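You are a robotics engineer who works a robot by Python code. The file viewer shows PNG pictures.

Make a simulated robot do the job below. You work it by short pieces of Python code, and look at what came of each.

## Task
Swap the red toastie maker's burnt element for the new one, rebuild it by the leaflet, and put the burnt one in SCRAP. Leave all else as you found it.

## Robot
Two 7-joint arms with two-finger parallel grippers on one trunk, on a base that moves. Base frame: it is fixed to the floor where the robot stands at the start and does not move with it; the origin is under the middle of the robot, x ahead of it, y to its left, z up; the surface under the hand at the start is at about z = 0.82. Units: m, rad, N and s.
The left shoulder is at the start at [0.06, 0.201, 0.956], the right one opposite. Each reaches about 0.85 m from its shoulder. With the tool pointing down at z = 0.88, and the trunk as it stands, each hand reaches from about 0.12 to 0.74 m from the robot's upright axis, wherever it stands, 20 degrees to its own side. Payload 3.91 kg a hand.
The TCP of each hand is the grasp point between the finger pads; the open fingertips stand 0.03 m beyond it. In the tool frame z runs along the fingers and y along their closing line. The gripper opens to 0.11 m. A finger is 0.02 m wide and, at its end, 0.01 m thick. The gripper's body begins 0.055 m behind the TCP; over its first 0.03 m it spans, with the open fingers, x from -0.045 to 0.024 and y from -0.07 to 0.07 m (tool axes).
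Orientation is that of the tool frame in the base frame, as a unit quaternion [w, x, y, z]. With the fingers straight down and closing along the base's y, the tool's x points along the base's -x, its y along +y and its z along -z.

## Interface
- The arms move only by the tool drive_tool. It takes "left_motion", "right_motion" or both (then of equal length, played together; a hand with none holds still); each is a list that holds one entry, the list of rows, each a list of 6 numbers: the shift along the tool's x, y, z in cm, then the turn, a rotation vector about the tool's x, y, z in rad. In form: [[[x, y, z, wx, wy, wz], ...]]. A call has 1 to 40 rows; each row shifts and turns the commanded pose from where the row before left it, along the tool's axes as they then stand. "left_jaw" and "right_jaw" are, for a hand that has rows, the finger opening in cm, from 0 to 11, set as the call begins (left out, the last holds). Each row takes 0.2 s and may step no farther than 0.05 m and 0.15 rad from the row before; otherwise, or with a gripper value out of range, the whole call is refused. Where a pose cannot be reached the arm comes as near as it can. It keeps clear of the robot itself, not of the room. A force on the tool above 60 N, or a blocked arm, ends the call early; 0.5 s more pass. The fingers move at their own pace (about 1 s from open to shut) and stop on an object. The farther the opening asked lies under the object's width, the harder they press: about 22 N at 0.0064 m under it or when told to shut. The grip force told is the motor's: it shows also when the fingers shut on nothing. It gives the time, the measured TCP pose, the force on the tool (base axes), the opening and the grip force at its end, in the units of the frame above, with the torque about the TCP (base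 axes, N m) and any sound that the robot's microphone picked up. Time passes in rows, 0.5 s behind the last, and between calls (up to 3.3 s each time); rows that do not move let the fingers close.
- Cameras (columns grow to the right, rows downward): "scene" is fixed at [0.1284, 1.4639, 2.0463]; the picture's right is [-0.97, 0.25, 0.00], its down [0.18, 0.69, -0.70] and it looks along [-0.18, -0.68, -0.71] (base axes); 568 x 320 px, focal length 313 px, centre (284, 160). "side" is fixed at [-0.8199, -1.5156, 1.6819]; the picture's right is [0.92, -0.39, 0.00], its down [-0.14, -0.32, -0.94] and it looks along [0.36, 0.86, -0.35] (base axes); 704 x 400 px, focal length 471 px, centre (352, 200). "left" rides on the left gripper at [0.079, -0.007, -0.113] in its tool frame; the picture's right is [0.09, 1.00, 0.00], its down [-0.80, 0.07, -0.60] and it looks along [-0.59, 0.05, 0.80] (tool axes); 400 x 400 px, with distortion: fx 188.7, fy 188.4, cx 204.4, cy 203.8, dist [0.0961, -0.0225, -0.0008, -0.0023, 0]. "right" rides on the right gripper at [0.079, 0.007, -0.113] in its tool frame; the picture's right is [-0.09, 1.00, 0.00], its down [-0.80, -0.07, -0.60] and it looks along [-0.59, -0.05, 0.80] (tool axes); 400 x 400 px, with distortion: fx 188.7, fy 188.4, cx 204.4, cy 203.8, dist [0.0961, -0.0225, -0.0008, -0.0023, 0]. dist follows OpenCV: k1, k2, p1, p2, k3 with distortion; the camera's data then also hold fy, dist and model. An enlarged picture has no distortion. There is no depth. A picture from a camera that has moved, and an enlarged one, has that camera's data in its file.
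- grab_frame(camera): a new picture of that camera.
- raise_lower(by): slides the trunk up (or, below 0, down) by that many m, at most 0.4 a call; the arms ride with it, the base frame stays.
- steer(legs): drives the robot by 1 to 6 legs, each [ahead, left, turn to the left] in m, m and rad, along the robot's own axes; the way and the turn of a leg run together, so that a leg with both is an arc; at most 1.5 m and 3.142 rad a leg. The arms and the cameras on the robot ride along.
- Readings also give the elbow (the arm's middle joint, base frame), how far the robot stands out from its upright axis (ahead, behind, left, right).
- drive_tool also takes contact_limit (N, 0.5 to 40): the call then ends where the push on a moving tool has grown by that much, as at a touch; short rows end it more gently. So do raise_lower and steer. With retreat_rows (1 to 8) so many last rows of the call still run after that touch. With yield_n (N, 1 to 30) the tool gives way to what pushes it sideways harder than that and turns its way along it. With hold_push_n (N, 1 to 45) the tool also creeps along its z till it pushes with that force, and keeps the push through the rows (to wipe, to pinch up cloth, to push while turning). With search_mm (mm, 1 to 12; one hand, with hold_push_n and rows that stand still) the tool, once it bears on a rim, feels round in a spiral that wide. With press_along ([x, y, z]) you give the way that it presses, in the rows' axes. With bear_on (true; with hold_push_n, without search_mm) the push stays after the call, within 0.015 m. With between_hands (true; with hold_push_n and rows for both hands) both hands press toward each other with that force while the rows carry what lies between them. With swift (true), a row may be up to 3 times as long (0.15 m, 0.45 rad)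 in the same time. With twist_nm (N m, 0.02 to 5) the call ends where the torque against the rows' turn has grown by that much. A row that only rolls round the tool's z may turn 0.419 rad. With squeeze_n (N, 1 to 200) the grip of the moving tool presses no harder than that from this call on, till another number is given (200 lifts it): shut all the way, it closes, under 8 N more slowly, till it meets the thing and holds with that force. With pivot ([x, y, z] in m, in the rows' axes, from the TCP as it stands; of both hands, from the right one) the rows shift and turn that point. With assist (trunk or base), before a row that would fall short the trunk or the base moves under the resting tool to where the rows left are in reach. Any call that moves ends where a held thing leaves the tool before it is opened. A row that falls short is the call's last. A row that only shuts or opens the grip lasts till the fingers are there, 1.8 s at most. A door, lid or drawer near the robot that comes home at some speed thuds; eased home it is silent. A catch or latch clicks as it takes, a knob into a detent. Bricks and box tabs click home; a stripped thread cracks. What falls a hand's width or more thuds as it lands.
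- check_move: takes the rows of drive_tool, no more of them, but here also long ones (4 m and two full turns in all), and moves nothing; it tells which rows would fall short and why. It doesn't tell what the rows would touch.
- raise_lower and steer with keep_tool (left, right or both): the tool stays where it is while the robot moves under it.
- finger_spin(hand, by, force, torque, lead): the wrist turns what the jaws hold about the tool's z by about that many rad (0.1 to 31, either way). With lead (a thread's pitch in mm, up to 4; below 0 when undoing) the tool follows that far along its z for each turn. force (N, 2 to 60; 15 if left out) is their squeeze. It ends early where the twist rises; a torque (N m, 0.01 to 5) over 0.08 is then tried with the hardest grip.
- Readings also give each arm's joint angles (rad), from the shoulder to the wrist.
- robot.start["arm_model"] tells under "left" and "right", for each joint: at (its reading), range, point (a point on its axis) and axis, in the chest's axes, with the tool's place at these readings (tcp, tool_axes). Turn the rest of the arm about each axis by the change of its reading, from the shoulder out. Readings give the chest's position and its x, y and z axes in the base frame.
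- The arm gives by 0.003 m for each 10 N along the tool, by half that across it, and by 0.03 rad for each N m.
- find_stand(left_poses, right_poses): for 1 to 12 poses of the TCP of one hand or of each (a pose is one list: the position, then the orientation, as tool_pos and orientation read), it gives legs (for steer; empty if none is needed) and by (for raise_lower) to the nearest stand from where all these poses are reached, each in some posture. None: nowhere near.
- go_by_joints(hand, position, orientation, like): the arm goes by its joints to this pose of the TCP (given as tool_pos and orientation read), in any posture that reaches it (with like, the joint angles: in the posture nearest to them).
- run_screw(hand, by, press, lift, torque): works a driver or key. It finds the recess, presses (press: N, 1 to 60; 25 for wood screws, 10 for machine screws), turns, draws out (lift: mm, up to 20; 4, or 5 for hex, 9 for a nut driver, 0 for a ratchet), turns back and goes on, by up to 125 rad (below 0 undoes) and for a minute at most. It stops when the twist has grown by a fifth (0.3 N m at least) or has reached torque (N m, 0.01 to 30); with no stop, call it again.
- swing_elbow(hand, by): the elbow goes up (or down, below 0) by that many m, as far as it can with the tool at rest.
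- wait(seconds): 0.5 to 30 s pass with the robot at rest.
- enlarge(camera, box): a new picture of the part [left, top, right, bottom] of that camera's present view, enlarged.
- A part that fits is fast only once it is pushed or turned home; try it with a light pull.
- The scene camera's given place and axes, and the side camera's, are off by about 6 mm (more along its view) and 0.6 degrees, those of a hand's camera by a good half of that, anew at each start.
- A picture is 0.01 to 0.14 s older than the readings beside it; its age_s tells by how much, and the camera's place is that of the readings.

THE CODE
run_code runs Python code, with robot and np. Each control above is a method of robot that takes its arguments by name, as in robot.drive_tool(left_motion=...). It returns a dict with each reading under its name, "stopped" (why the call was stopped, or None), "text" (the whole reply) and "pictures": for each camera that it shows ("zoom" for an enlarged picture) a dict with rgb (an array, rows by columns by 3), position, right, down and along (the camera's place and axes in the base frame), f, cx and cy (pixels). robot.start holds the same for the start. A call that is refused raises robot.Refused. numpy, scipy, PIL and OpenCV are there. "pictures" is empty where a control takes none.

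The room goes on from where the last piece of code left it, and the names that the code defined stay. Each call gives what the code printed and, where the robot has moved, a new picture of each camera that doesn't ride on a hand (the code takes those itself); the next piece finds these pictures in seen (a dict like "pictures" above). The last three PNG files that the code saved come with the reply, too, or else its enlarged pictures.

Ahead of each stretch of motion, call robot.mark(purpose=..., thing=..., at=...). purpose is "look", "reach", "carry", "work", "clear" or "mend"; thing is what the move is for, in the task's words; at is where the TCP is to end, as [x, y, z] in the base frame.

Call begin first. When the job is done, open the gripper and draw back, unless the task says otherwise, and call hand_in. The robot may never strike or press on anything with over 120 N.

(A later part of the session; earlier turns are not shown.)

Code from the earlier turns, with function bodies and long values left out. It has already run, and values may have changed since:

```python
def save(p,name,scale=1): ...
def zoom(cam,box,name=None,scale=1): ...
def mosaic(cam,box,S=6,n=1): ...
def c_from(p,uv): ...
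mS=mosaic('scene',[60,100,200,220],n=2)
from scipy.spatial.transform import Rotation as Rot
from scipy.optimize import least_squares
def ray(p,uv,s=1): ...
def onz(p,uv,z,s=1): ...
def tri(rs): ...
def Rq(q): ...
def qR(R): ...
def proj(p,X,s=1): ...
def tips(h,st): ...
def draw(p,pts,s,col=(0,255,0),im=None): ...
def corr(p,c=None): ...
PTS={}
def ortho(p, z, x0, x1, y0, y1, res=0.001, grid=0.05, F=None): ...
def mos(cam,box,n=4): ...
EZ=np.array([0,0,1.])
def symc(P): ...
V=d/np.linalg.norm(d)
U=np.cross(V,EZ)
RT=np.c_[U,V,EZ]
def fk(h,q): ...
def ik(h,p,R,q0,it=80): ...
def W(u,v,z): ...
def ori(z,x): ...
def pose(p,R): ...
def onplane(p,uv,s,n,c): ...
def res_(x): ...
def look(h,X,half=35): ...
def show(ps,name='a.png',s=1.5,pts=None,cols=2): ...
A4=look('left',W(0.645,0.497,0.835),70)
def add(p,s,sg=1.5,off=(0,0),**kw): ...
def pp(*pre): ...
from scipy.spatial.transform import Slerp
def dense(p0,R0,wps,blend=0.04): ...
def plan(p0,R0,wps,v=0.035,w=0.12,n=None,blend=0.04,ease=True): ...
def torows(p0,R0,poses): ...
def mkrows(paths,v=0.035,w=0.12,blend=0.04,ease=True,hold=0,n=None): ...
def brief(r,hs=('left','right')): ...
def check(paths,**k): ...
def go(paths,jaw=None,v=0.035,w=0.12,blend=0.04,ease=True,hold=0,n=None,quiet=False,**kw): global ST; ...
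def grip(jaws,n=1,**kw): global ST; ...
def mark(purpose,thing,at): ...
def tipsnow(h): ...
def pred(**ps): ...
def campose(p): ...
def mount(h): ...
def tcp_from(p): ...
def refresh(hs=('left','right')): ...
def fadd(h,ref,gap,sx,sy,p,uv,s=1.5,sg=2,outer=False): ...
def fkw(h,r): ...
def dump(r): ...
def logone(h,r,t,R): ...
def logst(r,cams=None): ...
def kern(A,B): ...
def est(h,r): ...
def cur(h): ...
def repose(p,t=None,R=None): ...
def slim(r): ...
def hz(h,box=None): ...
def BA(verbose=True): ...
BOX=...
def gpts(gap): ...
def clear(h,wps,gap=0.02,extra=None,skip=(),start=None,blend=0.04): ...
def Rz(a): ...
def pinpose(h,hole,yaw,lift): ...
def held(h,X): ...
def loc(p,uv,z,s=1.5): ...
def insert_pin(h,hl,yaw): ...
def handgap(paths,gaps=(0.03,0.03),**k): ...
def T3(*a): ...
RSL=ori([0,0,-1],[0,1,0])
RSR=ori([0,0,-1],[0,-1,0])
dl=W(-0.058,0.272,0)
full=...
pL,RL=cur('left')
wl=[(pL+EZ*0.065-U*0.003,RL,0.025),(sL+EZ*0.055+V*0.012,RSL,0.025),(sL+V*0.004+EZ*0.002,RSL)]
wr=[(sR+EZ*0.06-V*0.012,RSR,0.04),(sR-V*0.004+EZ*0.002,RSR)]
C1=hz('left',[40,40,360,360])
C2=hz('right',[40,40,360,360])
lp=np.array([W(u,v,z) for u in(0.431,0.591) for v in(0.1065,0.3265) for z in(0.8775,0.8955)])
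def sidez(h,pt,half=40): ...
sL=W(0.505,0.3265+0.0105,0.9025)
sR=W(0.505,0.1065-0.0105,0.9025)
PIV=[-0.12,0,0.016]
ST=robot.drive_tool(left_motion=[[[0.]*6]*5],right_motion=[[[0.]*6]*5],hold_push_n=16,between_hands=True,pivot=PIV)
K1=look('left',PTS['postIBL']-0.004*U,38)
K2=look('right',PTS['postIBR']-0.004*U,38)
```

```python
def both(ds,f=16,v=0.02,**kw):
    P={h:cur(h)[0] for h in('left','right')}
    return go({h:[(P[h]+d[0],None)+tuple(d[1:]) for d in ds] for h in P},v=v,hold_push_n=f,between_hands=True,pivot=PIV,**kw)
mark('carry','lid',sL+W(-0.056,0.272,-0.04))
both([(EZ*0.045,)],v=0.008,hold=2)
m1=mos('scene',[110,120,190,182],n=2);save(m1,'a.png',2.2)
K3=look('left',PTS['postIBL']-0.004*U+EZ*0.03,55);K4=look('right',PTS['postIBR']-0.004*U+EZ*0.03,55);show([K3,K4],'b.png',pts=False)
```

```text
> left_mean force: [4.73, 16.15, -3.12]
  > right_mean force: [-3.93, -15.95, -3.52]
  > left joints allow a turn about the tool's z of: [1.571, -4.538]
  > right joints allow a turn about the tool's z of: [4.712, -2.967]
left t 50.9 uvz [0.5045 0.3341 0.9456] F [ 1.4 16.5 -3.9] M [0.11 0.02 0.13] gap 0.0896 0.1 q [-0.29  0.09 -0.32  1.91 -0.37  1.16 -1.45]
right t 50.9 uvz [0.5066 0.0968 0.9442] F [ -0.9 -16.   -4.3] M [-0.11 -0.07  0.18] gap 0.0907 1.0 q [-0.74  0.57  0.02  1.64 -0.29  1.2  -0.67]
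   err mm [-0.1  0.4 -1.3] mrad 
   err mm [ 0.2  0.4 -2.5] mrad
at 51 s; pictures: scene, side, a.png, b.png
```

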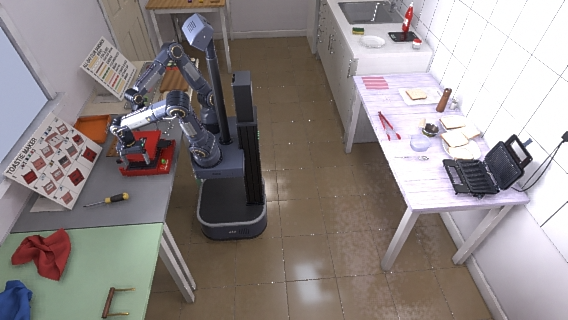

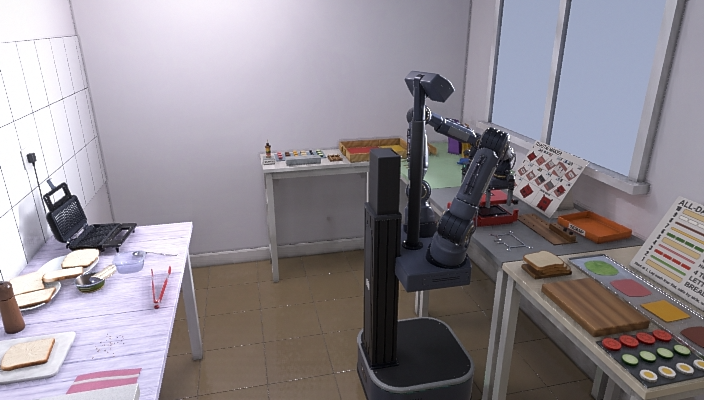

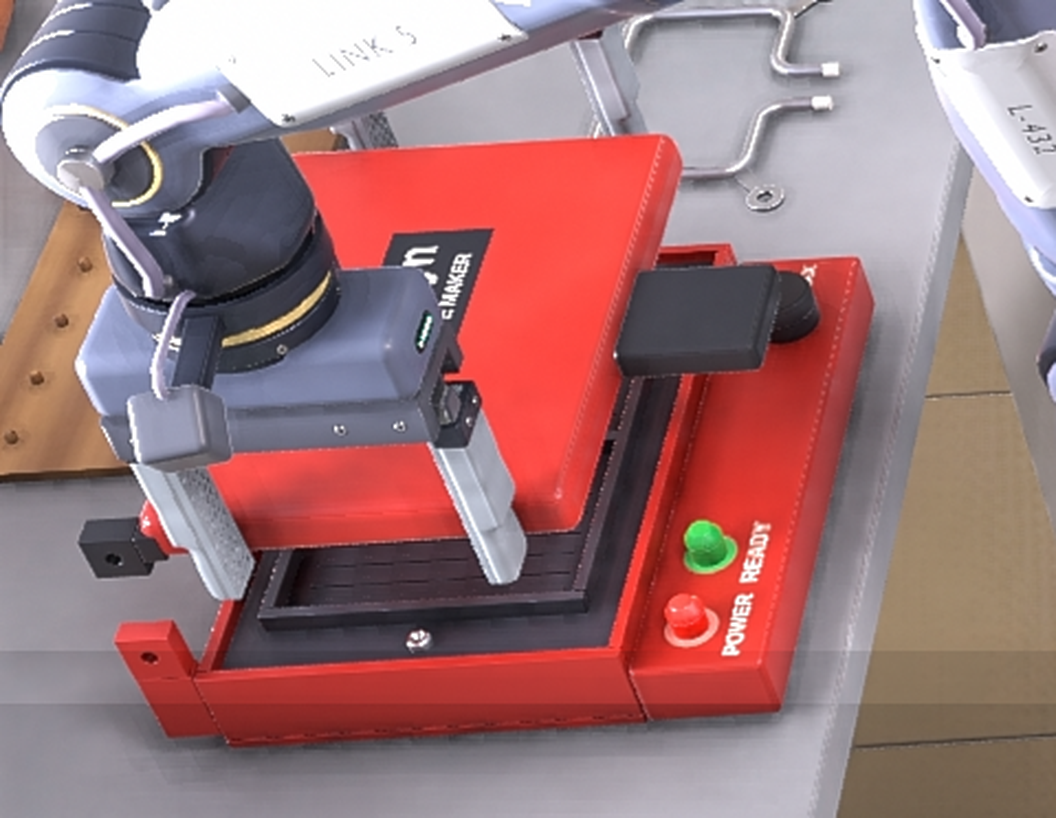

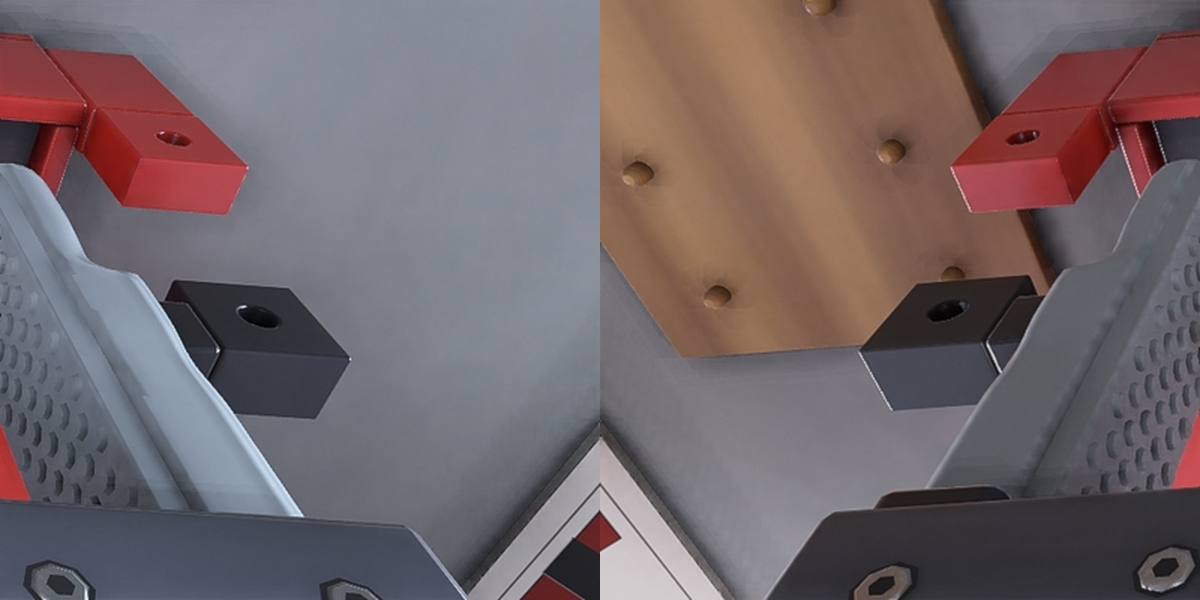

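```python
LIFTST=slim(ST)
dl=W(-0.058,0.275,0)
both([(dl,0.03),(dl-EZ*0.075,)],v=0.028)
m1=mos('scene',[85,150,185,225],n=2);save(m1,'a.png',2)
C1=hz('left',[40,40,360,360]);C2=hz('right',[40,40,360,360]);show([C1,C2],'b.png',pts=False)
```

```text
> left joints allow a turn about the tool's z of: [0.698, -4.014]
  > right joints allow a turn about the tool's z of: [3.491, -2.793]
left t 54.4 uvz [0.4504 0.5697 0.8707] F [ 1.1 -0.2  0.6] M [-0.01 -0.    0.01] gap 0.0898 0.0 q [ 0.26  0.24 -0.62  1.73 -0.11  0.95 -2.37]
right t 54.4 uvz [0.4511 0.4144 0.8822] F [ 0.1  0.6 14.1] M [-0.06 -0.56  0.  ] gap 0.0903 0.1 q [-1.13  1.44  0.09  0.51 -0.25  1.51 -0.37]
   err mm [  2.5 -40.1  -0.7] mrad 
   err mm [ 2.  42.1 12.5] mrad
at 54 s; pictures: scene, side, a.png, b.png
```

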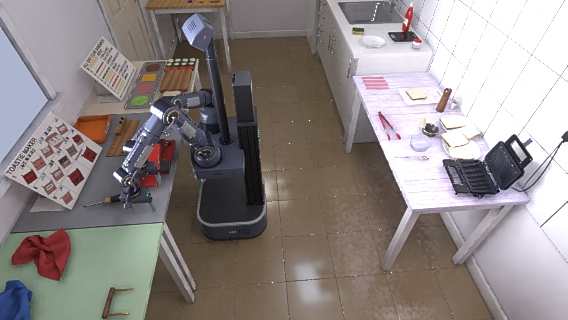

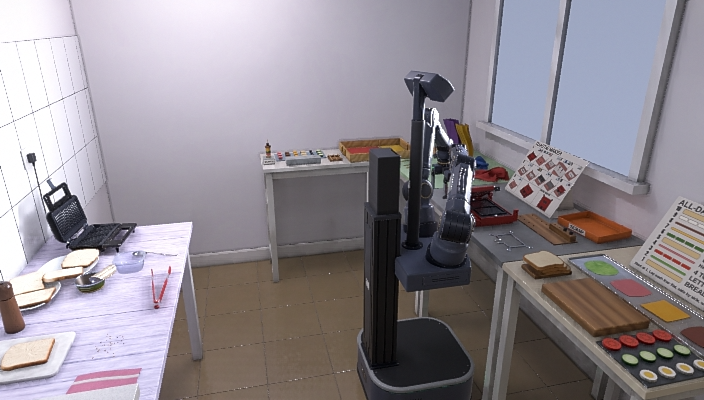

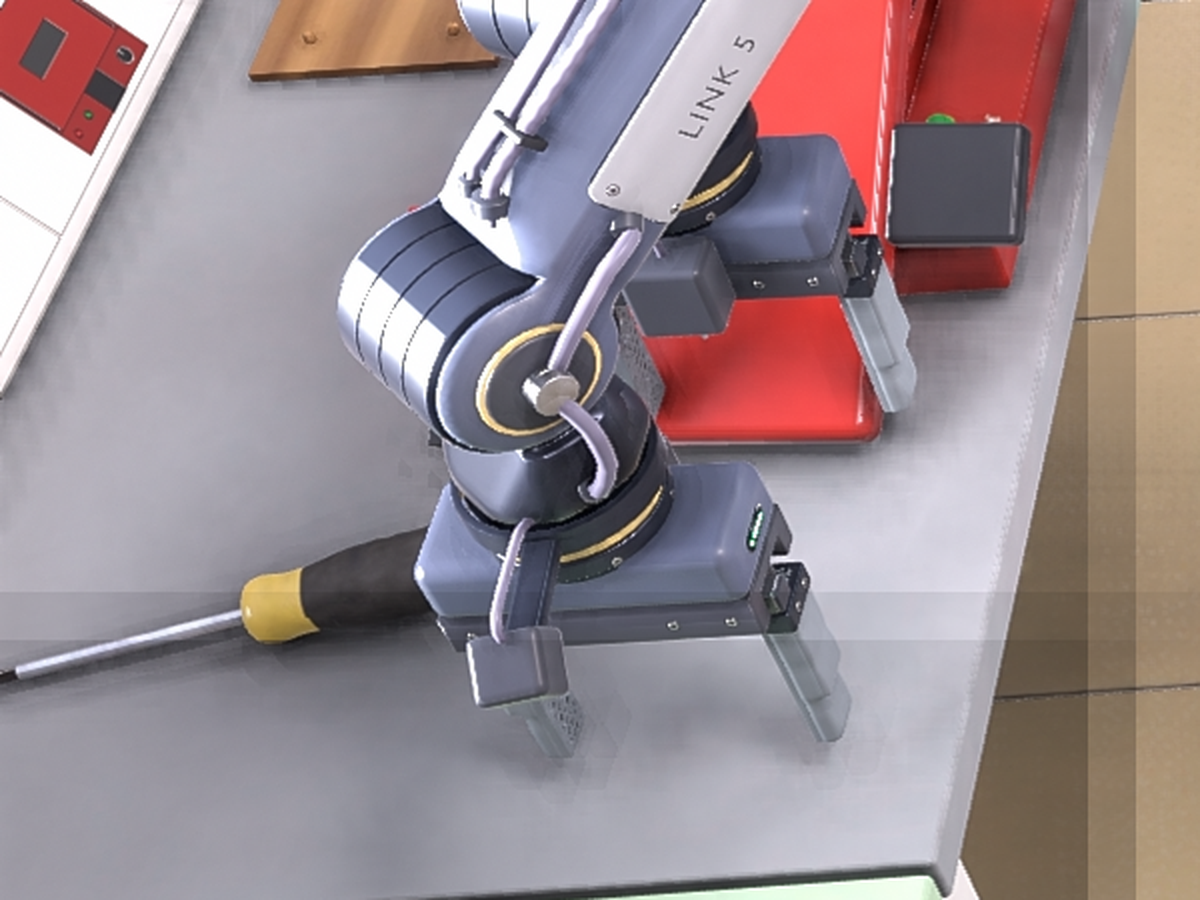

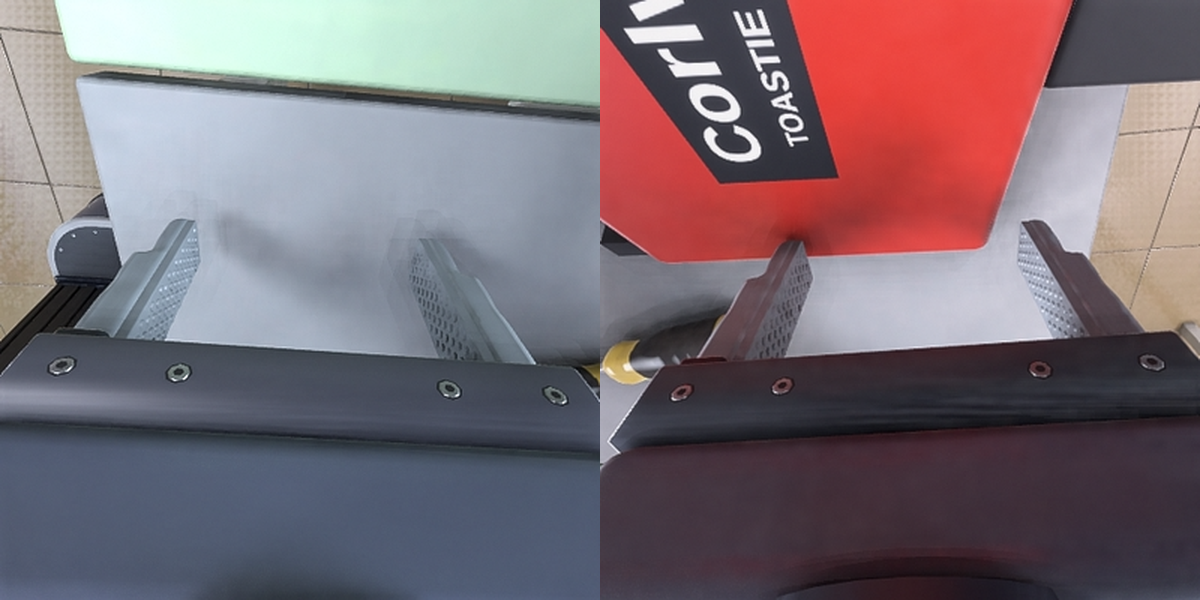

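```python
print(ST['text'])
m2=mos('side',[440,165,540,235],n=2);save(m2,'a.png',2.2)
C2=hz('right');save(C2,'b.png',2.5)
m1=mos('scene',[105,125,190,200],n=2);save(m1,'c.png',2.2)
```

```text
t: 54.4
left_tool_pos: [0.5425, 0.4828, 0.8707]
left_orientation: [0.0, 0.768, 0.64, 0.001]
left_ft_force: [1.0, -0.4, 0.6]
left_moment: [-0.01, 0.0, 0.01]
left_finger_gap: 0.0898
left_finger_force: 0.0
left_joint angles: [0.258, 0.244, -0.62, 1.726, -0.11, 0.949, -2.367]
left_elbow: [0.3344, 0.3352, 1.2563]
right_tool_pos: [0.5162, 0.3297, 0.8822]
right_orientation: [0.009, -0.644, 0.765, -0.006]
right_ft_force: [0.2, 0.6, 14.1]
right_moment: [-0.16, -0.54, 0.0]
right_finger_gap: 0.0903
right_finger_force: 0.1
right_joint angles: [-1.129, 1.438, 0.093, 0.508, -0.25, 1.508, -0.37]
right_elbow: [0.3508, 0.0623, 1.1036]
left joints allow a turn about the tool's z of: [0.698, -4.014]
right joints allow a turn about the tool's z of: [3.491, -2.793]
trunk travel left (down, up): [-0.4, 0.19]
robot x, y, heading: [0.1388, 0.0306, -0.177]
stands out: [0.381, 0.287, 0.62, 0.293]
chest position: [0.1381, 0.0313, 0.9556]
chest axes: [[0.9843, -0.1762, -0.0008], [0.1762, 0.9843, -0.0017], [0.0011, 0.0015, 1.0]]
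at 54 s; pictures: a.png, b.png, c.png
```

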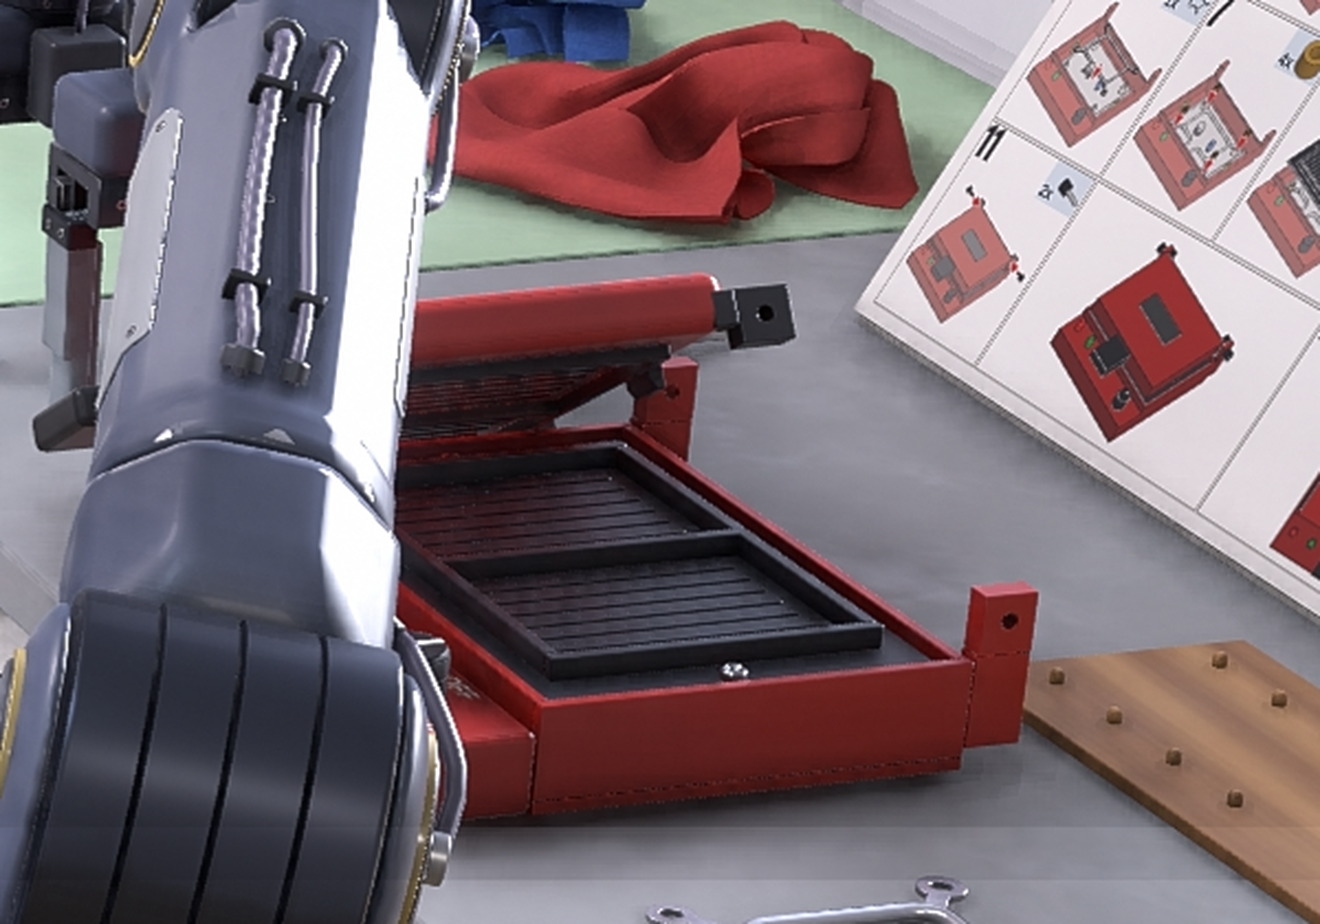

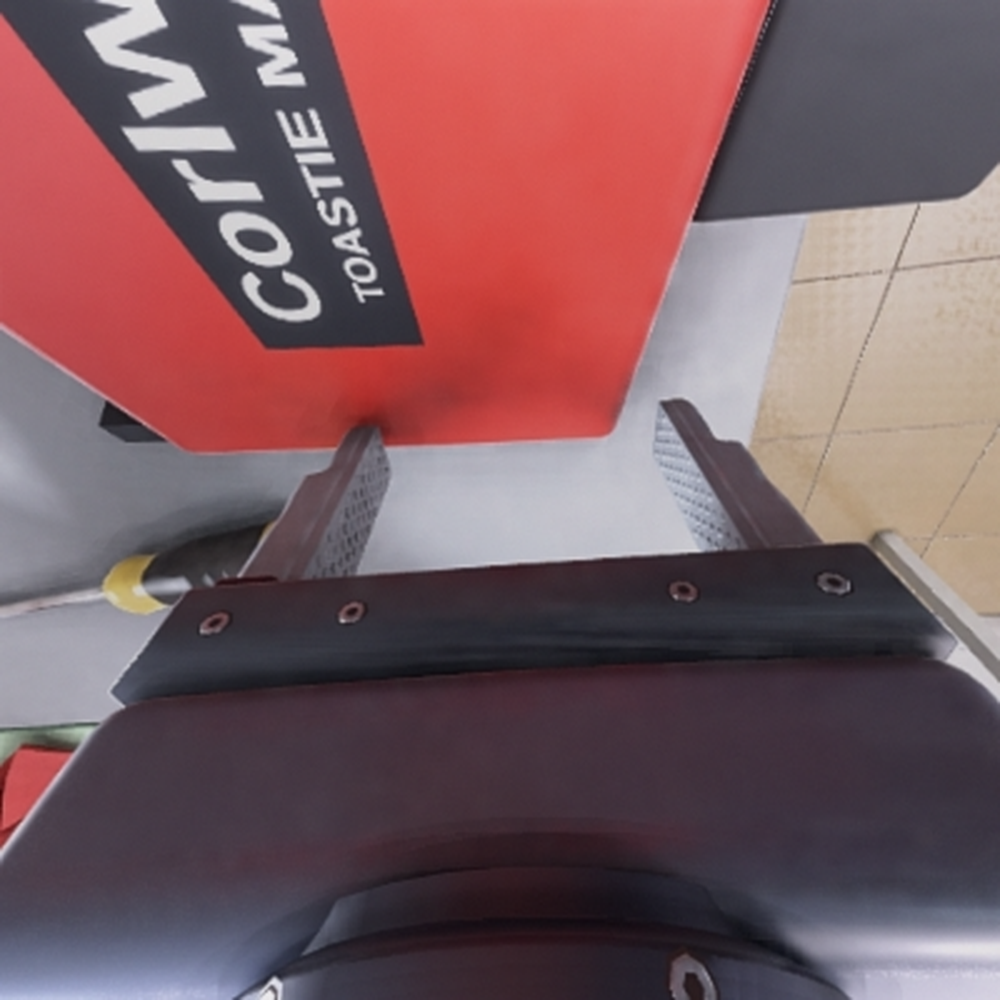

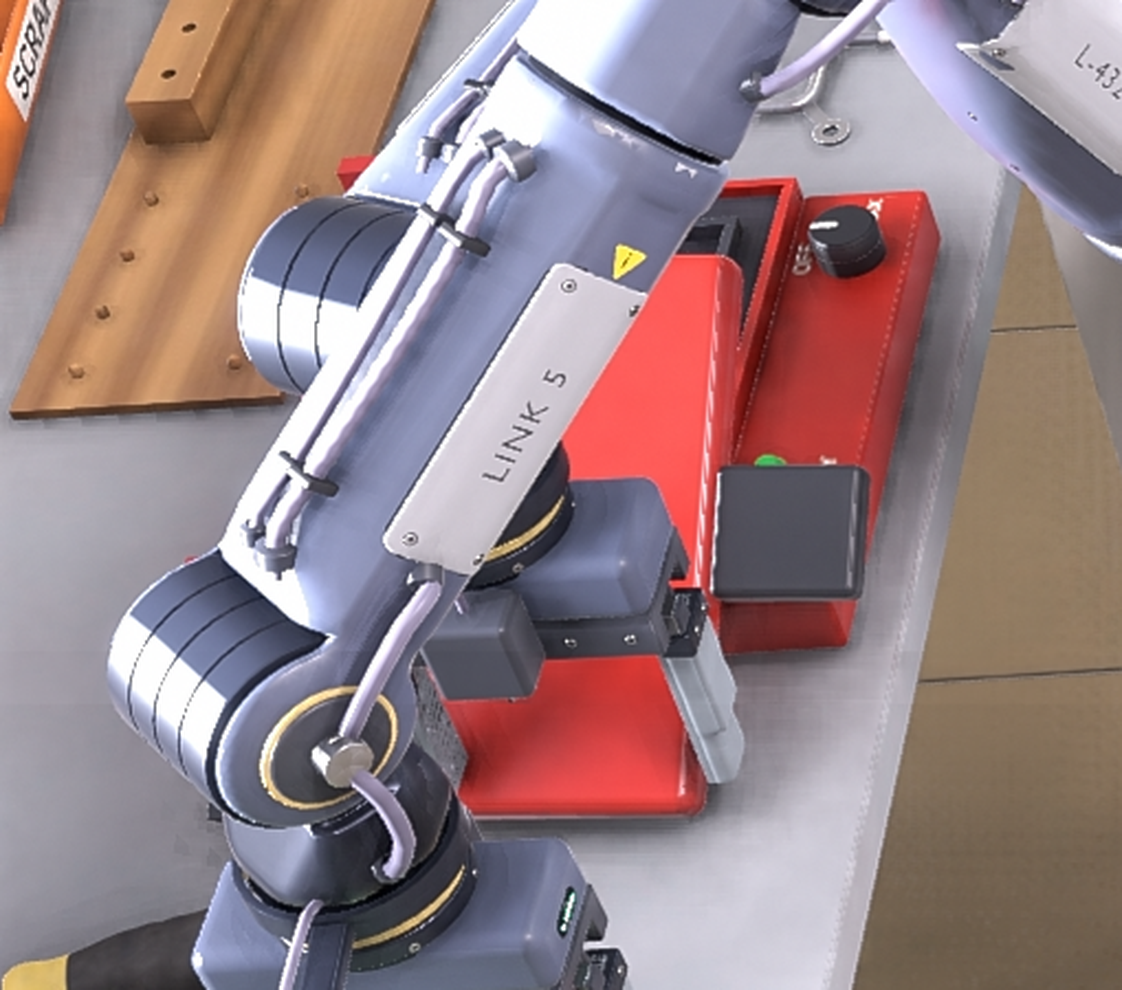

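```python
# lid model, origin at label centre on the lid top
LID={'labFL':(-0.02,0.0495,0),'labBL':(-0.0+0.02,0.0495,0),'labFR':(-0.02,-0.0495,0),'labBR':(0.02,-0.0495,0),
'knHoleR':(0.0905,-0.1095,-0.0185),'knHoleL':(0.0905,0.1095,-0.0185),'knOBR':(0.1005,-0.1095,-0.008),'knOBL':(0.1005,0.1095,-0.008),'knOBRb':(0.1005,-0.1095,-0.029),
'hBR':(-0.0805,-0.025,-0.004),'hBL':(-0.0805,0.025,-0.004),'hFR':(-0.134,-0.025,-0.005),'hFL':(-0.134,0.025,-0.005),'cFL':(-0.078,0.108,-0.002),'cBL':(0.078,0.108,-0.002),'cFR':(-0.078,-0.108,-0.002),'cBR':(0.078,-0.108,-0.002)}
def fitpose(model,obs,x0):
    def res(x):
        R=RT@Rot.from_rotvec(x[3:]).as_matrix();t=RT@x[:3]
        return np.concatenate([(proj(corr(p),t+R@np.array(model[k]),s)[0]-uv)/sg for k,p,uv,s,sg in obs])
    s=least_squares(res,x0,x_scale=0.01);print('pose',s.x[:3],'deg',np.degrees(s.x[3:]),'res',s.fun.round(1))
    return RT@s.x[:3],RT@Rot.from_rotvec(s.x[3:]).as_matrix()
lt,lR=fitpose(LID,[('labFL',C2,(424,345),2.5,2),('labBL',C2,(268,349),2.5,2),('cFL',C2,(613,435),2.5,5),('cBL',C2,(187,450),2.5,5),('knHoleR',m2,(765,313),2.2,2),('knOBR',m2,(791,285),2.2,3),('knOBRb',m2,(795,341),2.2,3),('hBR',m1,(718,467),2.2,5),('hFR',m1,(865,467),2.2,5),('hFL',m1,(860,592),2.2,5),('cFR',m1,(725,258),2.2,6),('cFL',m1,(700,808),2.2,6)],[0.49,0.34,0.89,-0.5,0,0])
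for k in LID: print(k,(lt+lR@np.array(LID[k]))@RT)
print('com',(lt+lR@np.array([-0.005,0,-0.012]))@RT)
for uv in[(1009,621),(734,668)]:print(onplane(m2,uv,2.2,V,0.0972 if uv[0]>900 else 0.113)@RT)
```

```text
pose [0.4898 0.3326 0.8985] deg [-33.2009  -0.6757  -2.4174] res [-0.3 -0.5 -0.2  0.1 -0.5  0.1  1.4  0.7 -0.1  0.7 -1.8 -0.6  0.6 -0.1  0.5 -0.3 -0.4 -0.6 -0.6  0.  -0.2 -0.6 -1.1  0.5]
labFL [0.4719 0.3747 0.8709]
labBL [0.5119 0.3732 0.8719]
labFR [0.4676 0.292  0.9251]
labBR [0.5076 0.2905 0.926 ]
knHoleR [0.5754 0.2276 0.945 ]
knHoleL [0.5849 0.4107 0.8252]
knOBR [0.5854 0.233  0.954 ]
knOBL [0.5949 0.4161 0.8342]
knOBRb [0.5854 0.2215 0.9364]
hBR [0.4083 0.3125 0.907 ]
hBL [0.4104 0.3542 0.8796]
hFR [0.3548 0.3139 0.9049]
hFL [0.357  0.3557 0.8775]
cFL [0.4165 0.4246 0.8359]
cBL [0.5723 0.4189 0.8395]
cFR [0.4072 0.2441 0.9541]
cBR [0.563  0.2384 0.9577]
com [0.4848 0.3262 0.8883]
[0.6014 0.0972 0.878 ]
[0.5098 0.113  0.8633]
at 54 s; pictures: none, as the robot has not moved
```

```python
p0,R0=cur('right')
mark('mend','lid',p0+EZ*0.07)
go({'right':[(p0+EZ*0.082-V*0.006,None)]},v=0.005)
C2=hz('right');save(C2,'a.png',2.5)
m2=mos('side',[440,165,540,235],n=2);save(m2,'b.png',2.2)
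m1=mos('scene',[105,125,190,200],n=2);save(m1,'c.png',2.2)
```

```text
> right joints allow a turn about the tool's z of: [2.443, -2.618]
right t 58.8 uvz [0.452  0.4087 0.9571] F [0.4 0.1 0.6] M [-0.   -0.03  0.01] gap 0.0903 0.2 q [-1.15  1.46  0.1   0.23 -0.24  1.78 -0.41]
   err mm [ 1.   0.7 -6.9] mrad
at 59 s; pictures: scene, side, a.png, b.png, c.png
```

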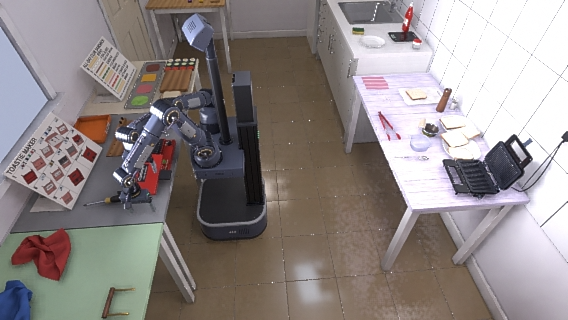

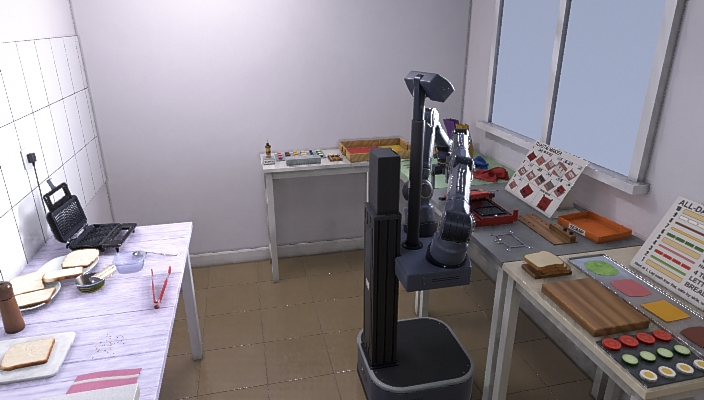

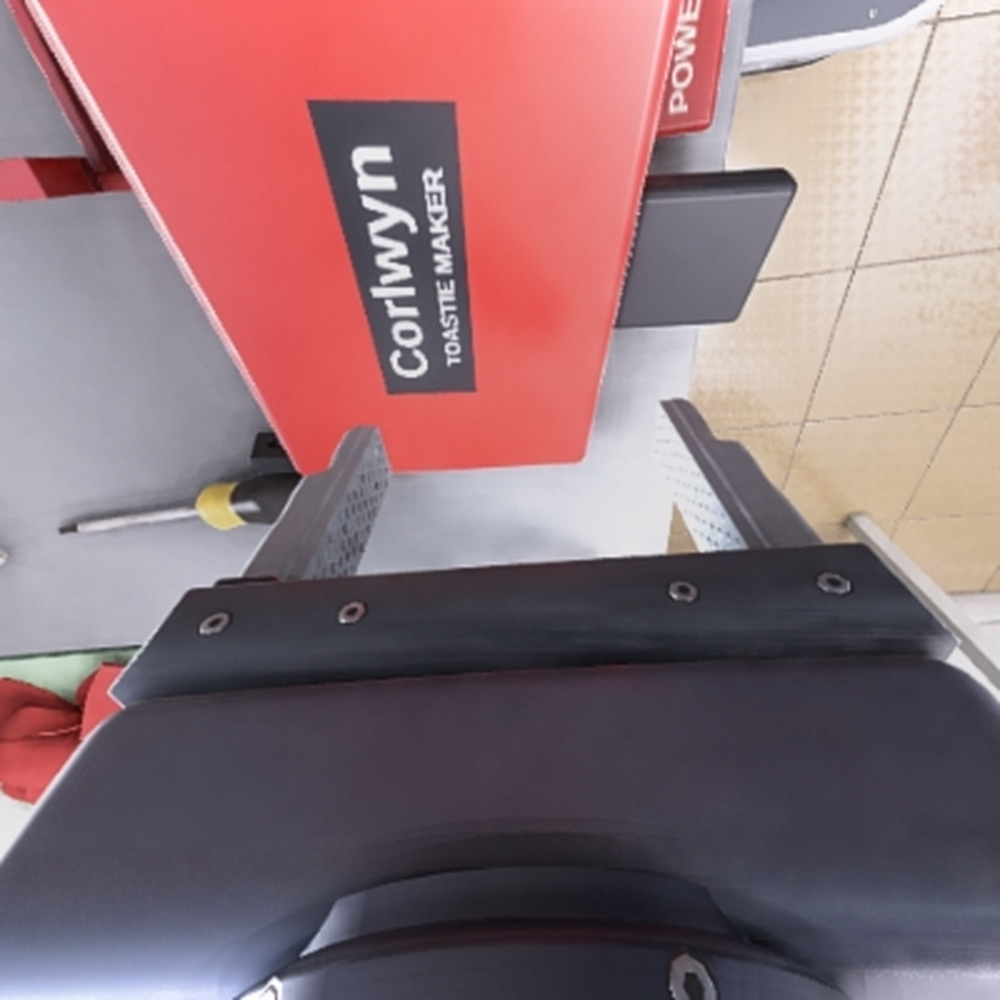

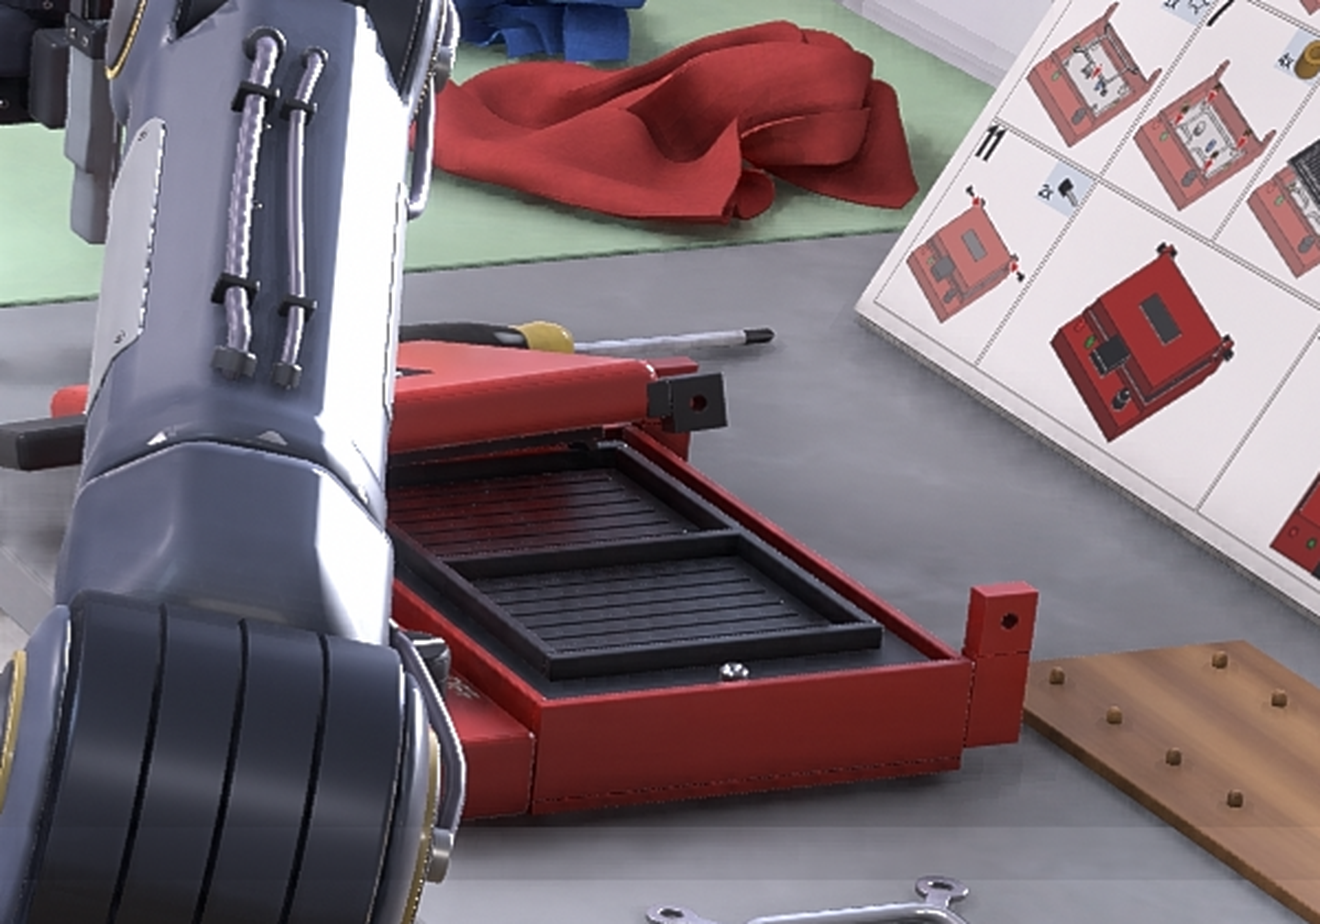

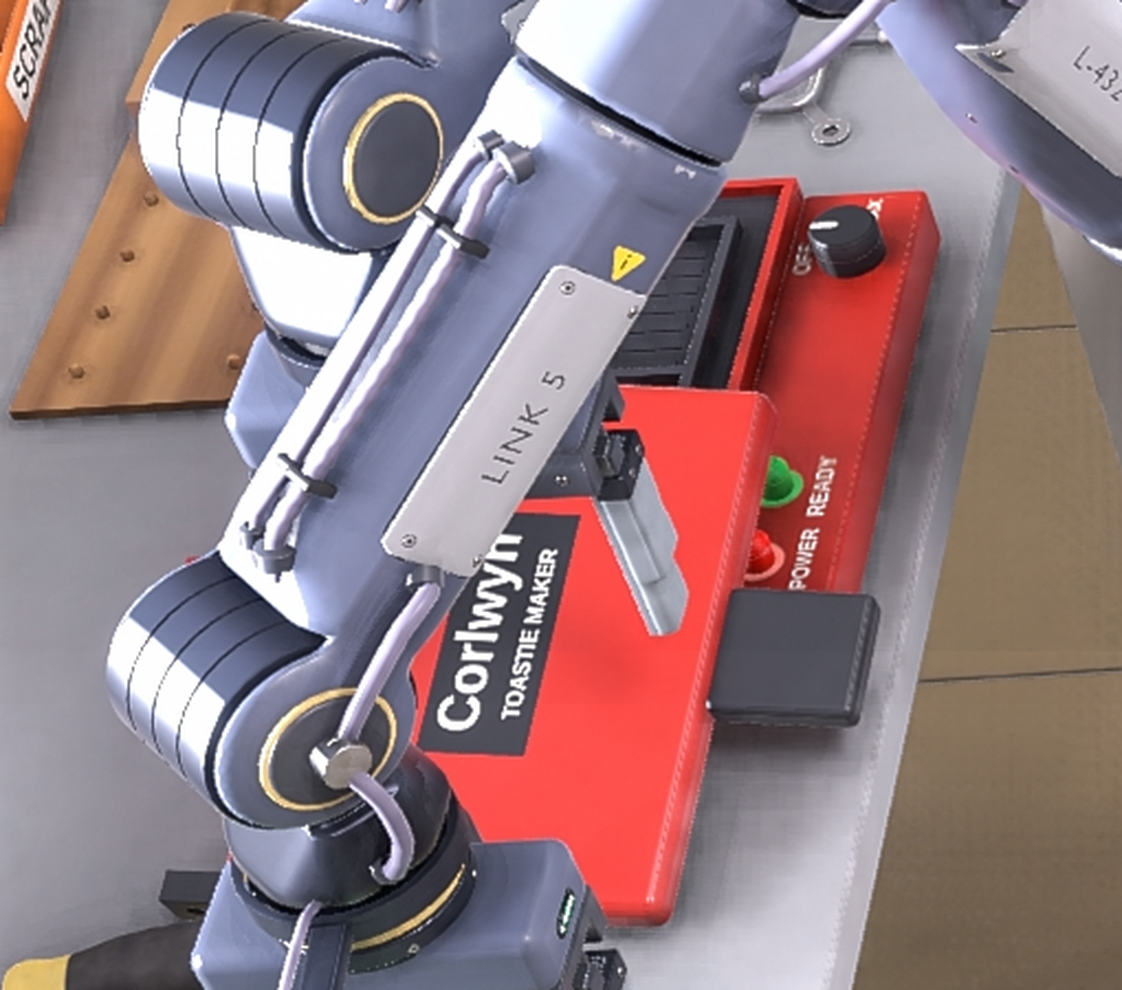

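```python
lt,lR=fitpose(LID,[('labFL',C2,(476,392),2.5,2),('labBL',C2,(387,394),2.5,2),('labFR',C2,(455,101),2.5,2),('labBR',C2,(306,99),2.5,2),('cFL',C2,(584,460),2.5,5),('cBL',C2,(304,474),2.5,5),('knHoleR',m2,(698,402),2.2,2),('knOBR',m2,(723,375),2.2,3),('knOBRb',m2,(725,428),2.2,3),('labFL',m1,(523,756),2.2,2),('labFR',m1,(579,516),2.2,2),('knOBL',m1,(160,902),2.2,5)],[0.48,0.37,0.88,-0.3,0,0])
for k in LID: print(k,(lt+lR@np.array(LID[k]))@RT)
print('com',(lt+lR@np.array([-0.005,0,-0.012]))@RT)
D1=look('right',W(0.57,0.475,0.835),40);D2=hz('left');
show([D1,D2],pts=False)
m3=mos('scene',[78,185,135,215],n=2)
save(m3,'b.png',3.5)
print(T3((m2,(775,335),2.2),(mS,(221,1025),1.6),(A4,(279,503),1.5)))
print(T3((m2,(775,335),2.2),(C2,(59,530),2.5)))
```

```text
pose [0.4862 0.3677 0.8806] deg [-18.003   -3.7208  -4.9948] res [-0.9 -0.8 -0.8 -0.2 -1.3  0.9 -1.8  0.9 -0.5  0.9 -1.   1.  -0.9  1.  -1.1 -1.2  0.2  0.5  2.2 -0.8  2.2 -0.4  0.4 -0.6]
labFL [0.471  0.4161 0.8639]
labBL [0.5108 0.4131 0.867 ]
labFR [0.4615 0.3224 0.8942]
labBR [0.5013 0.3193 0.8973]
knHoleR [0.5666 0.2514 0.9035]
knHoleL [0.5875 0.4589 0.8366]
knOBR [0.576  0.2539 0.9142]
knOBL [0.597  0.4614 0.8473]
knOBRb [0.5771 0.2474 0.8943]
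hBR [0.4039 0.3489 0.8782]
hBL [0.4087 0.3963 0.8629]
hFR [0.3508 0.3526 0.8731]
hFL [0.3556 0.4    0.8578]
cFL [0.4191 0.4753 0.8396]
cBL [0.5741 0.4635 0.8517]
cFR [0.3984 0.2707 0.9057]
cBR [0.5535 0.2589 0.9177]
com [0.4818 0.3644 0.8688]
(array([0.751 , 0.5135, 0.8231]), [np.float64(2.4), np.float64(1.5), np.float64(2.5)])
(array([0.7482, 0.5051, 0.8253]), [np.float64(0.6), np.float64(0.6)])
at 59 s; pictures: a.png, b.png
```

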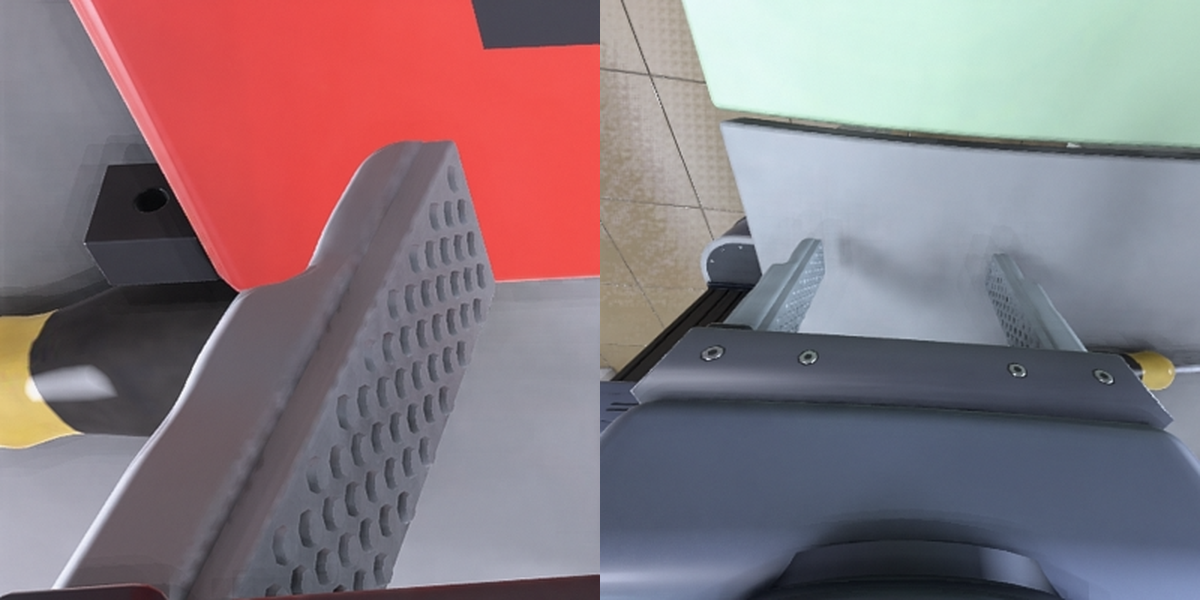

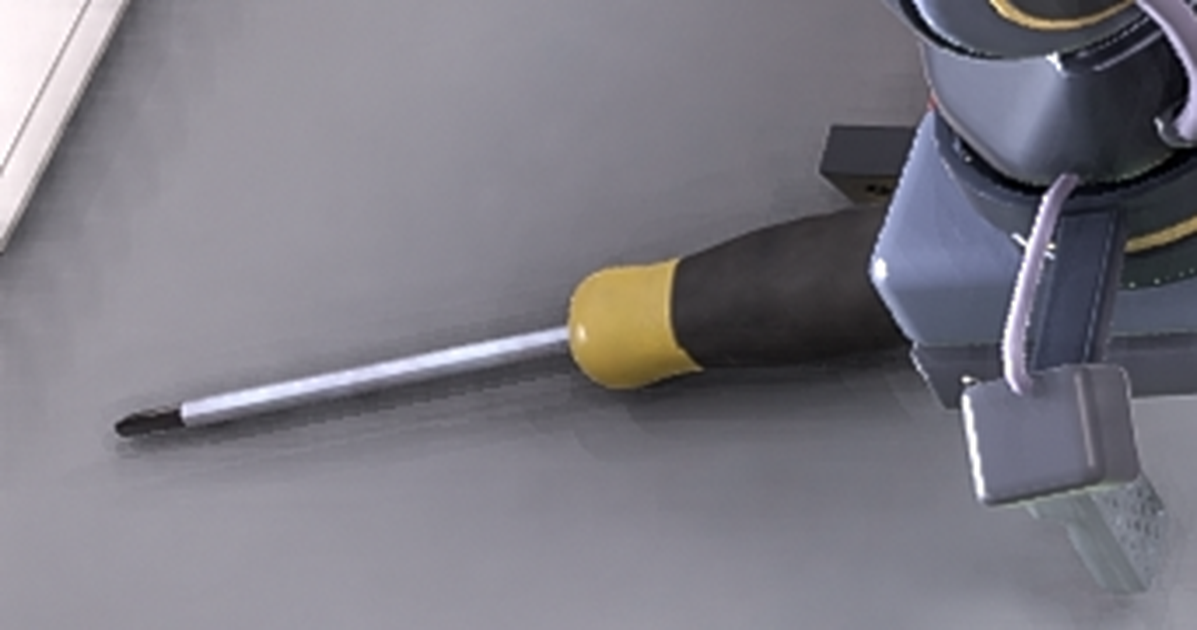

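```python
def lidhands(lt,lR,gap,xc=-0.008,zl=-0.014,zr=-0.021):
    Rl=lR@RT.T@RSL;Rr=lR@RT.T@RSR
    return (lt+lR@np.array([xc,0.119+gap,zl+0.03]),Rl),(lt+lR@np.array([xc,-0.119-gap,zr+0.03]),Rr)
(aL,RaL),(aR,RaR)=lidhands(lt,lR,0.007,zl=-0.011)
ez=lR[:,2];ey=lR[:,1]
pR,RR=cur('right')
wl=[(aL+ez*0.015+ey*0.015,RaL,0.01),(aL,RaL)]
wr=[(W(0.46,0.34,0.985),Slerp([0,1],Rot.from_matrix([RR,RaR]))(0.4).as_matrix(),0.04),(aR+ez*0.04-ey*0.006,RaR,0.02),(aR,RaR)]
BOX.pop('lid');BOX['tub']=([0.376,0.096,0.82],[0.592,0.337,0.87]);BOX['driver']=([0.543,0.455,0.82],[0.65,0.515,0.857])
clear('left',wl,0.06);clear('right',wr,0.06);handgap({'left':wl,'right':wr},(0.06,0.06))
# finger clearance to the tilted lid
for h,wp in(('left',wl),('right',wr)):
    P,r_=gpts(0.06);dm=[]
    for p,R in plan(*cur(h),wp,0.01,0.04):
        X=(p+P@R.T-lt)@lR;d=np.maximum(np.array([-0.08,-0.109,-0.018])-X,X-np.array([0.08,0.109,0]));dm.append((np.linalg.norm(np.maximum(d,0),axis=1)-r_).min())
    print(h,(1000*np.array(dm)).round())
check({'left':wl,'right':wr});print(aL@RT,aR@RT)
```

```text
left clear mm {('fing', 'table'): 5, ('fing', 'driver'): 7}
right clear mm {('fing', 'tub'): 22}
hand gap mm [48, 66, 92, 117, 136, 145, 132, 128]
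left [83. 78. 70. 63. 56. 49. 42. 35. 28. 21. 14.  9.  7.]
right [54. 55. 55. 56. 57. 57. 56. 55. 53. 50. 47. 43. 39. 34. 30. 25. 19. 13. 10.  8.  7.  8.]
{'left': 8, 'right': 8}
every row is in reach
[0.4893 0.4936 0.8595] [0.4657 0.2518 0.927 ]
at 59 s; pictures: scene, side
```

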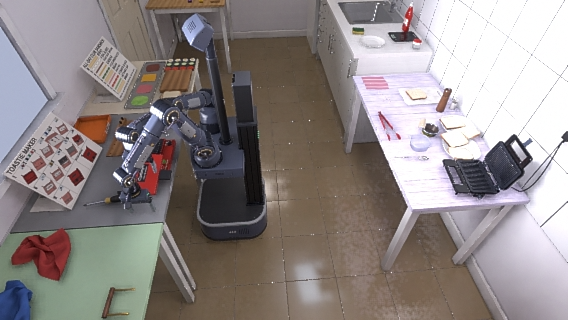

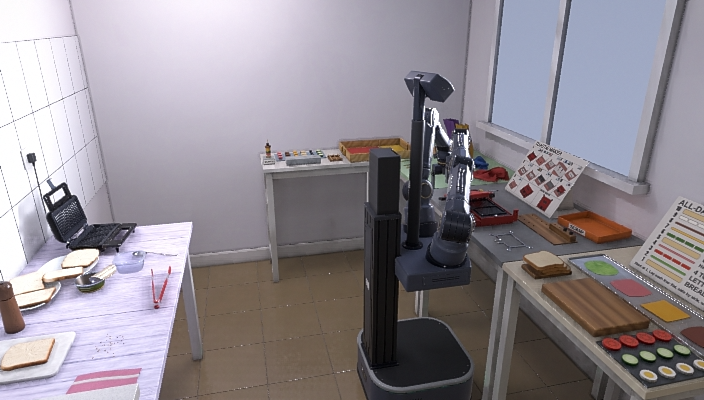

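```python
mark('mend','lid',aL)
go({'left':wl,'right':wr},jaw=6.0,n=12)
C1=hz('left',[40,40,360,360]);C2=hz('right',[40,40,360,360])
lp=np.array([lt+lR@[x,y,z] for x in(-0.08,-0.04,0,0.04,0.08) for y in(-0.109,0.109) for z in(-0.018,0)])
show([C1,C2],pts=lp)
m1=mos('scene',[95,150,180,215],n=2);save(m1,'b.png',2.2)
```

```text
> left joints allow a turn about the tool's z of: [0.524, -4.189]
  > right joints allow a turn about the tool's z of: [4.014, -2.967]
left t 62.1 uvz [0.4884 0.4929 0.8599] F [-0.   0.2 -1. ] M [-0.    0.01 -0.02] gap 0.06 0.0 q [ 0.32  0.31 -0.48  1.71  0.17  1.09 -2.52]
right t 62.1 uvz [0.4671 0.2508 0.9265] F [-0.2 -0.7  0.4] M [-0.04 -0.03  0.05] gap 0.0603 0.1 q [-1.08  1.06 -0.    1.09 -0.34  1.58 -0.32]
   err mm [ 0.3 -0.4  0.4] mrad [5.1 1.5 0. ]
   err mm [-0.  -0.4 -0.7] mrad [-0.3 -0.6 -1.4]
at 62 s; pictures: scene, side, a.png, b.png
```

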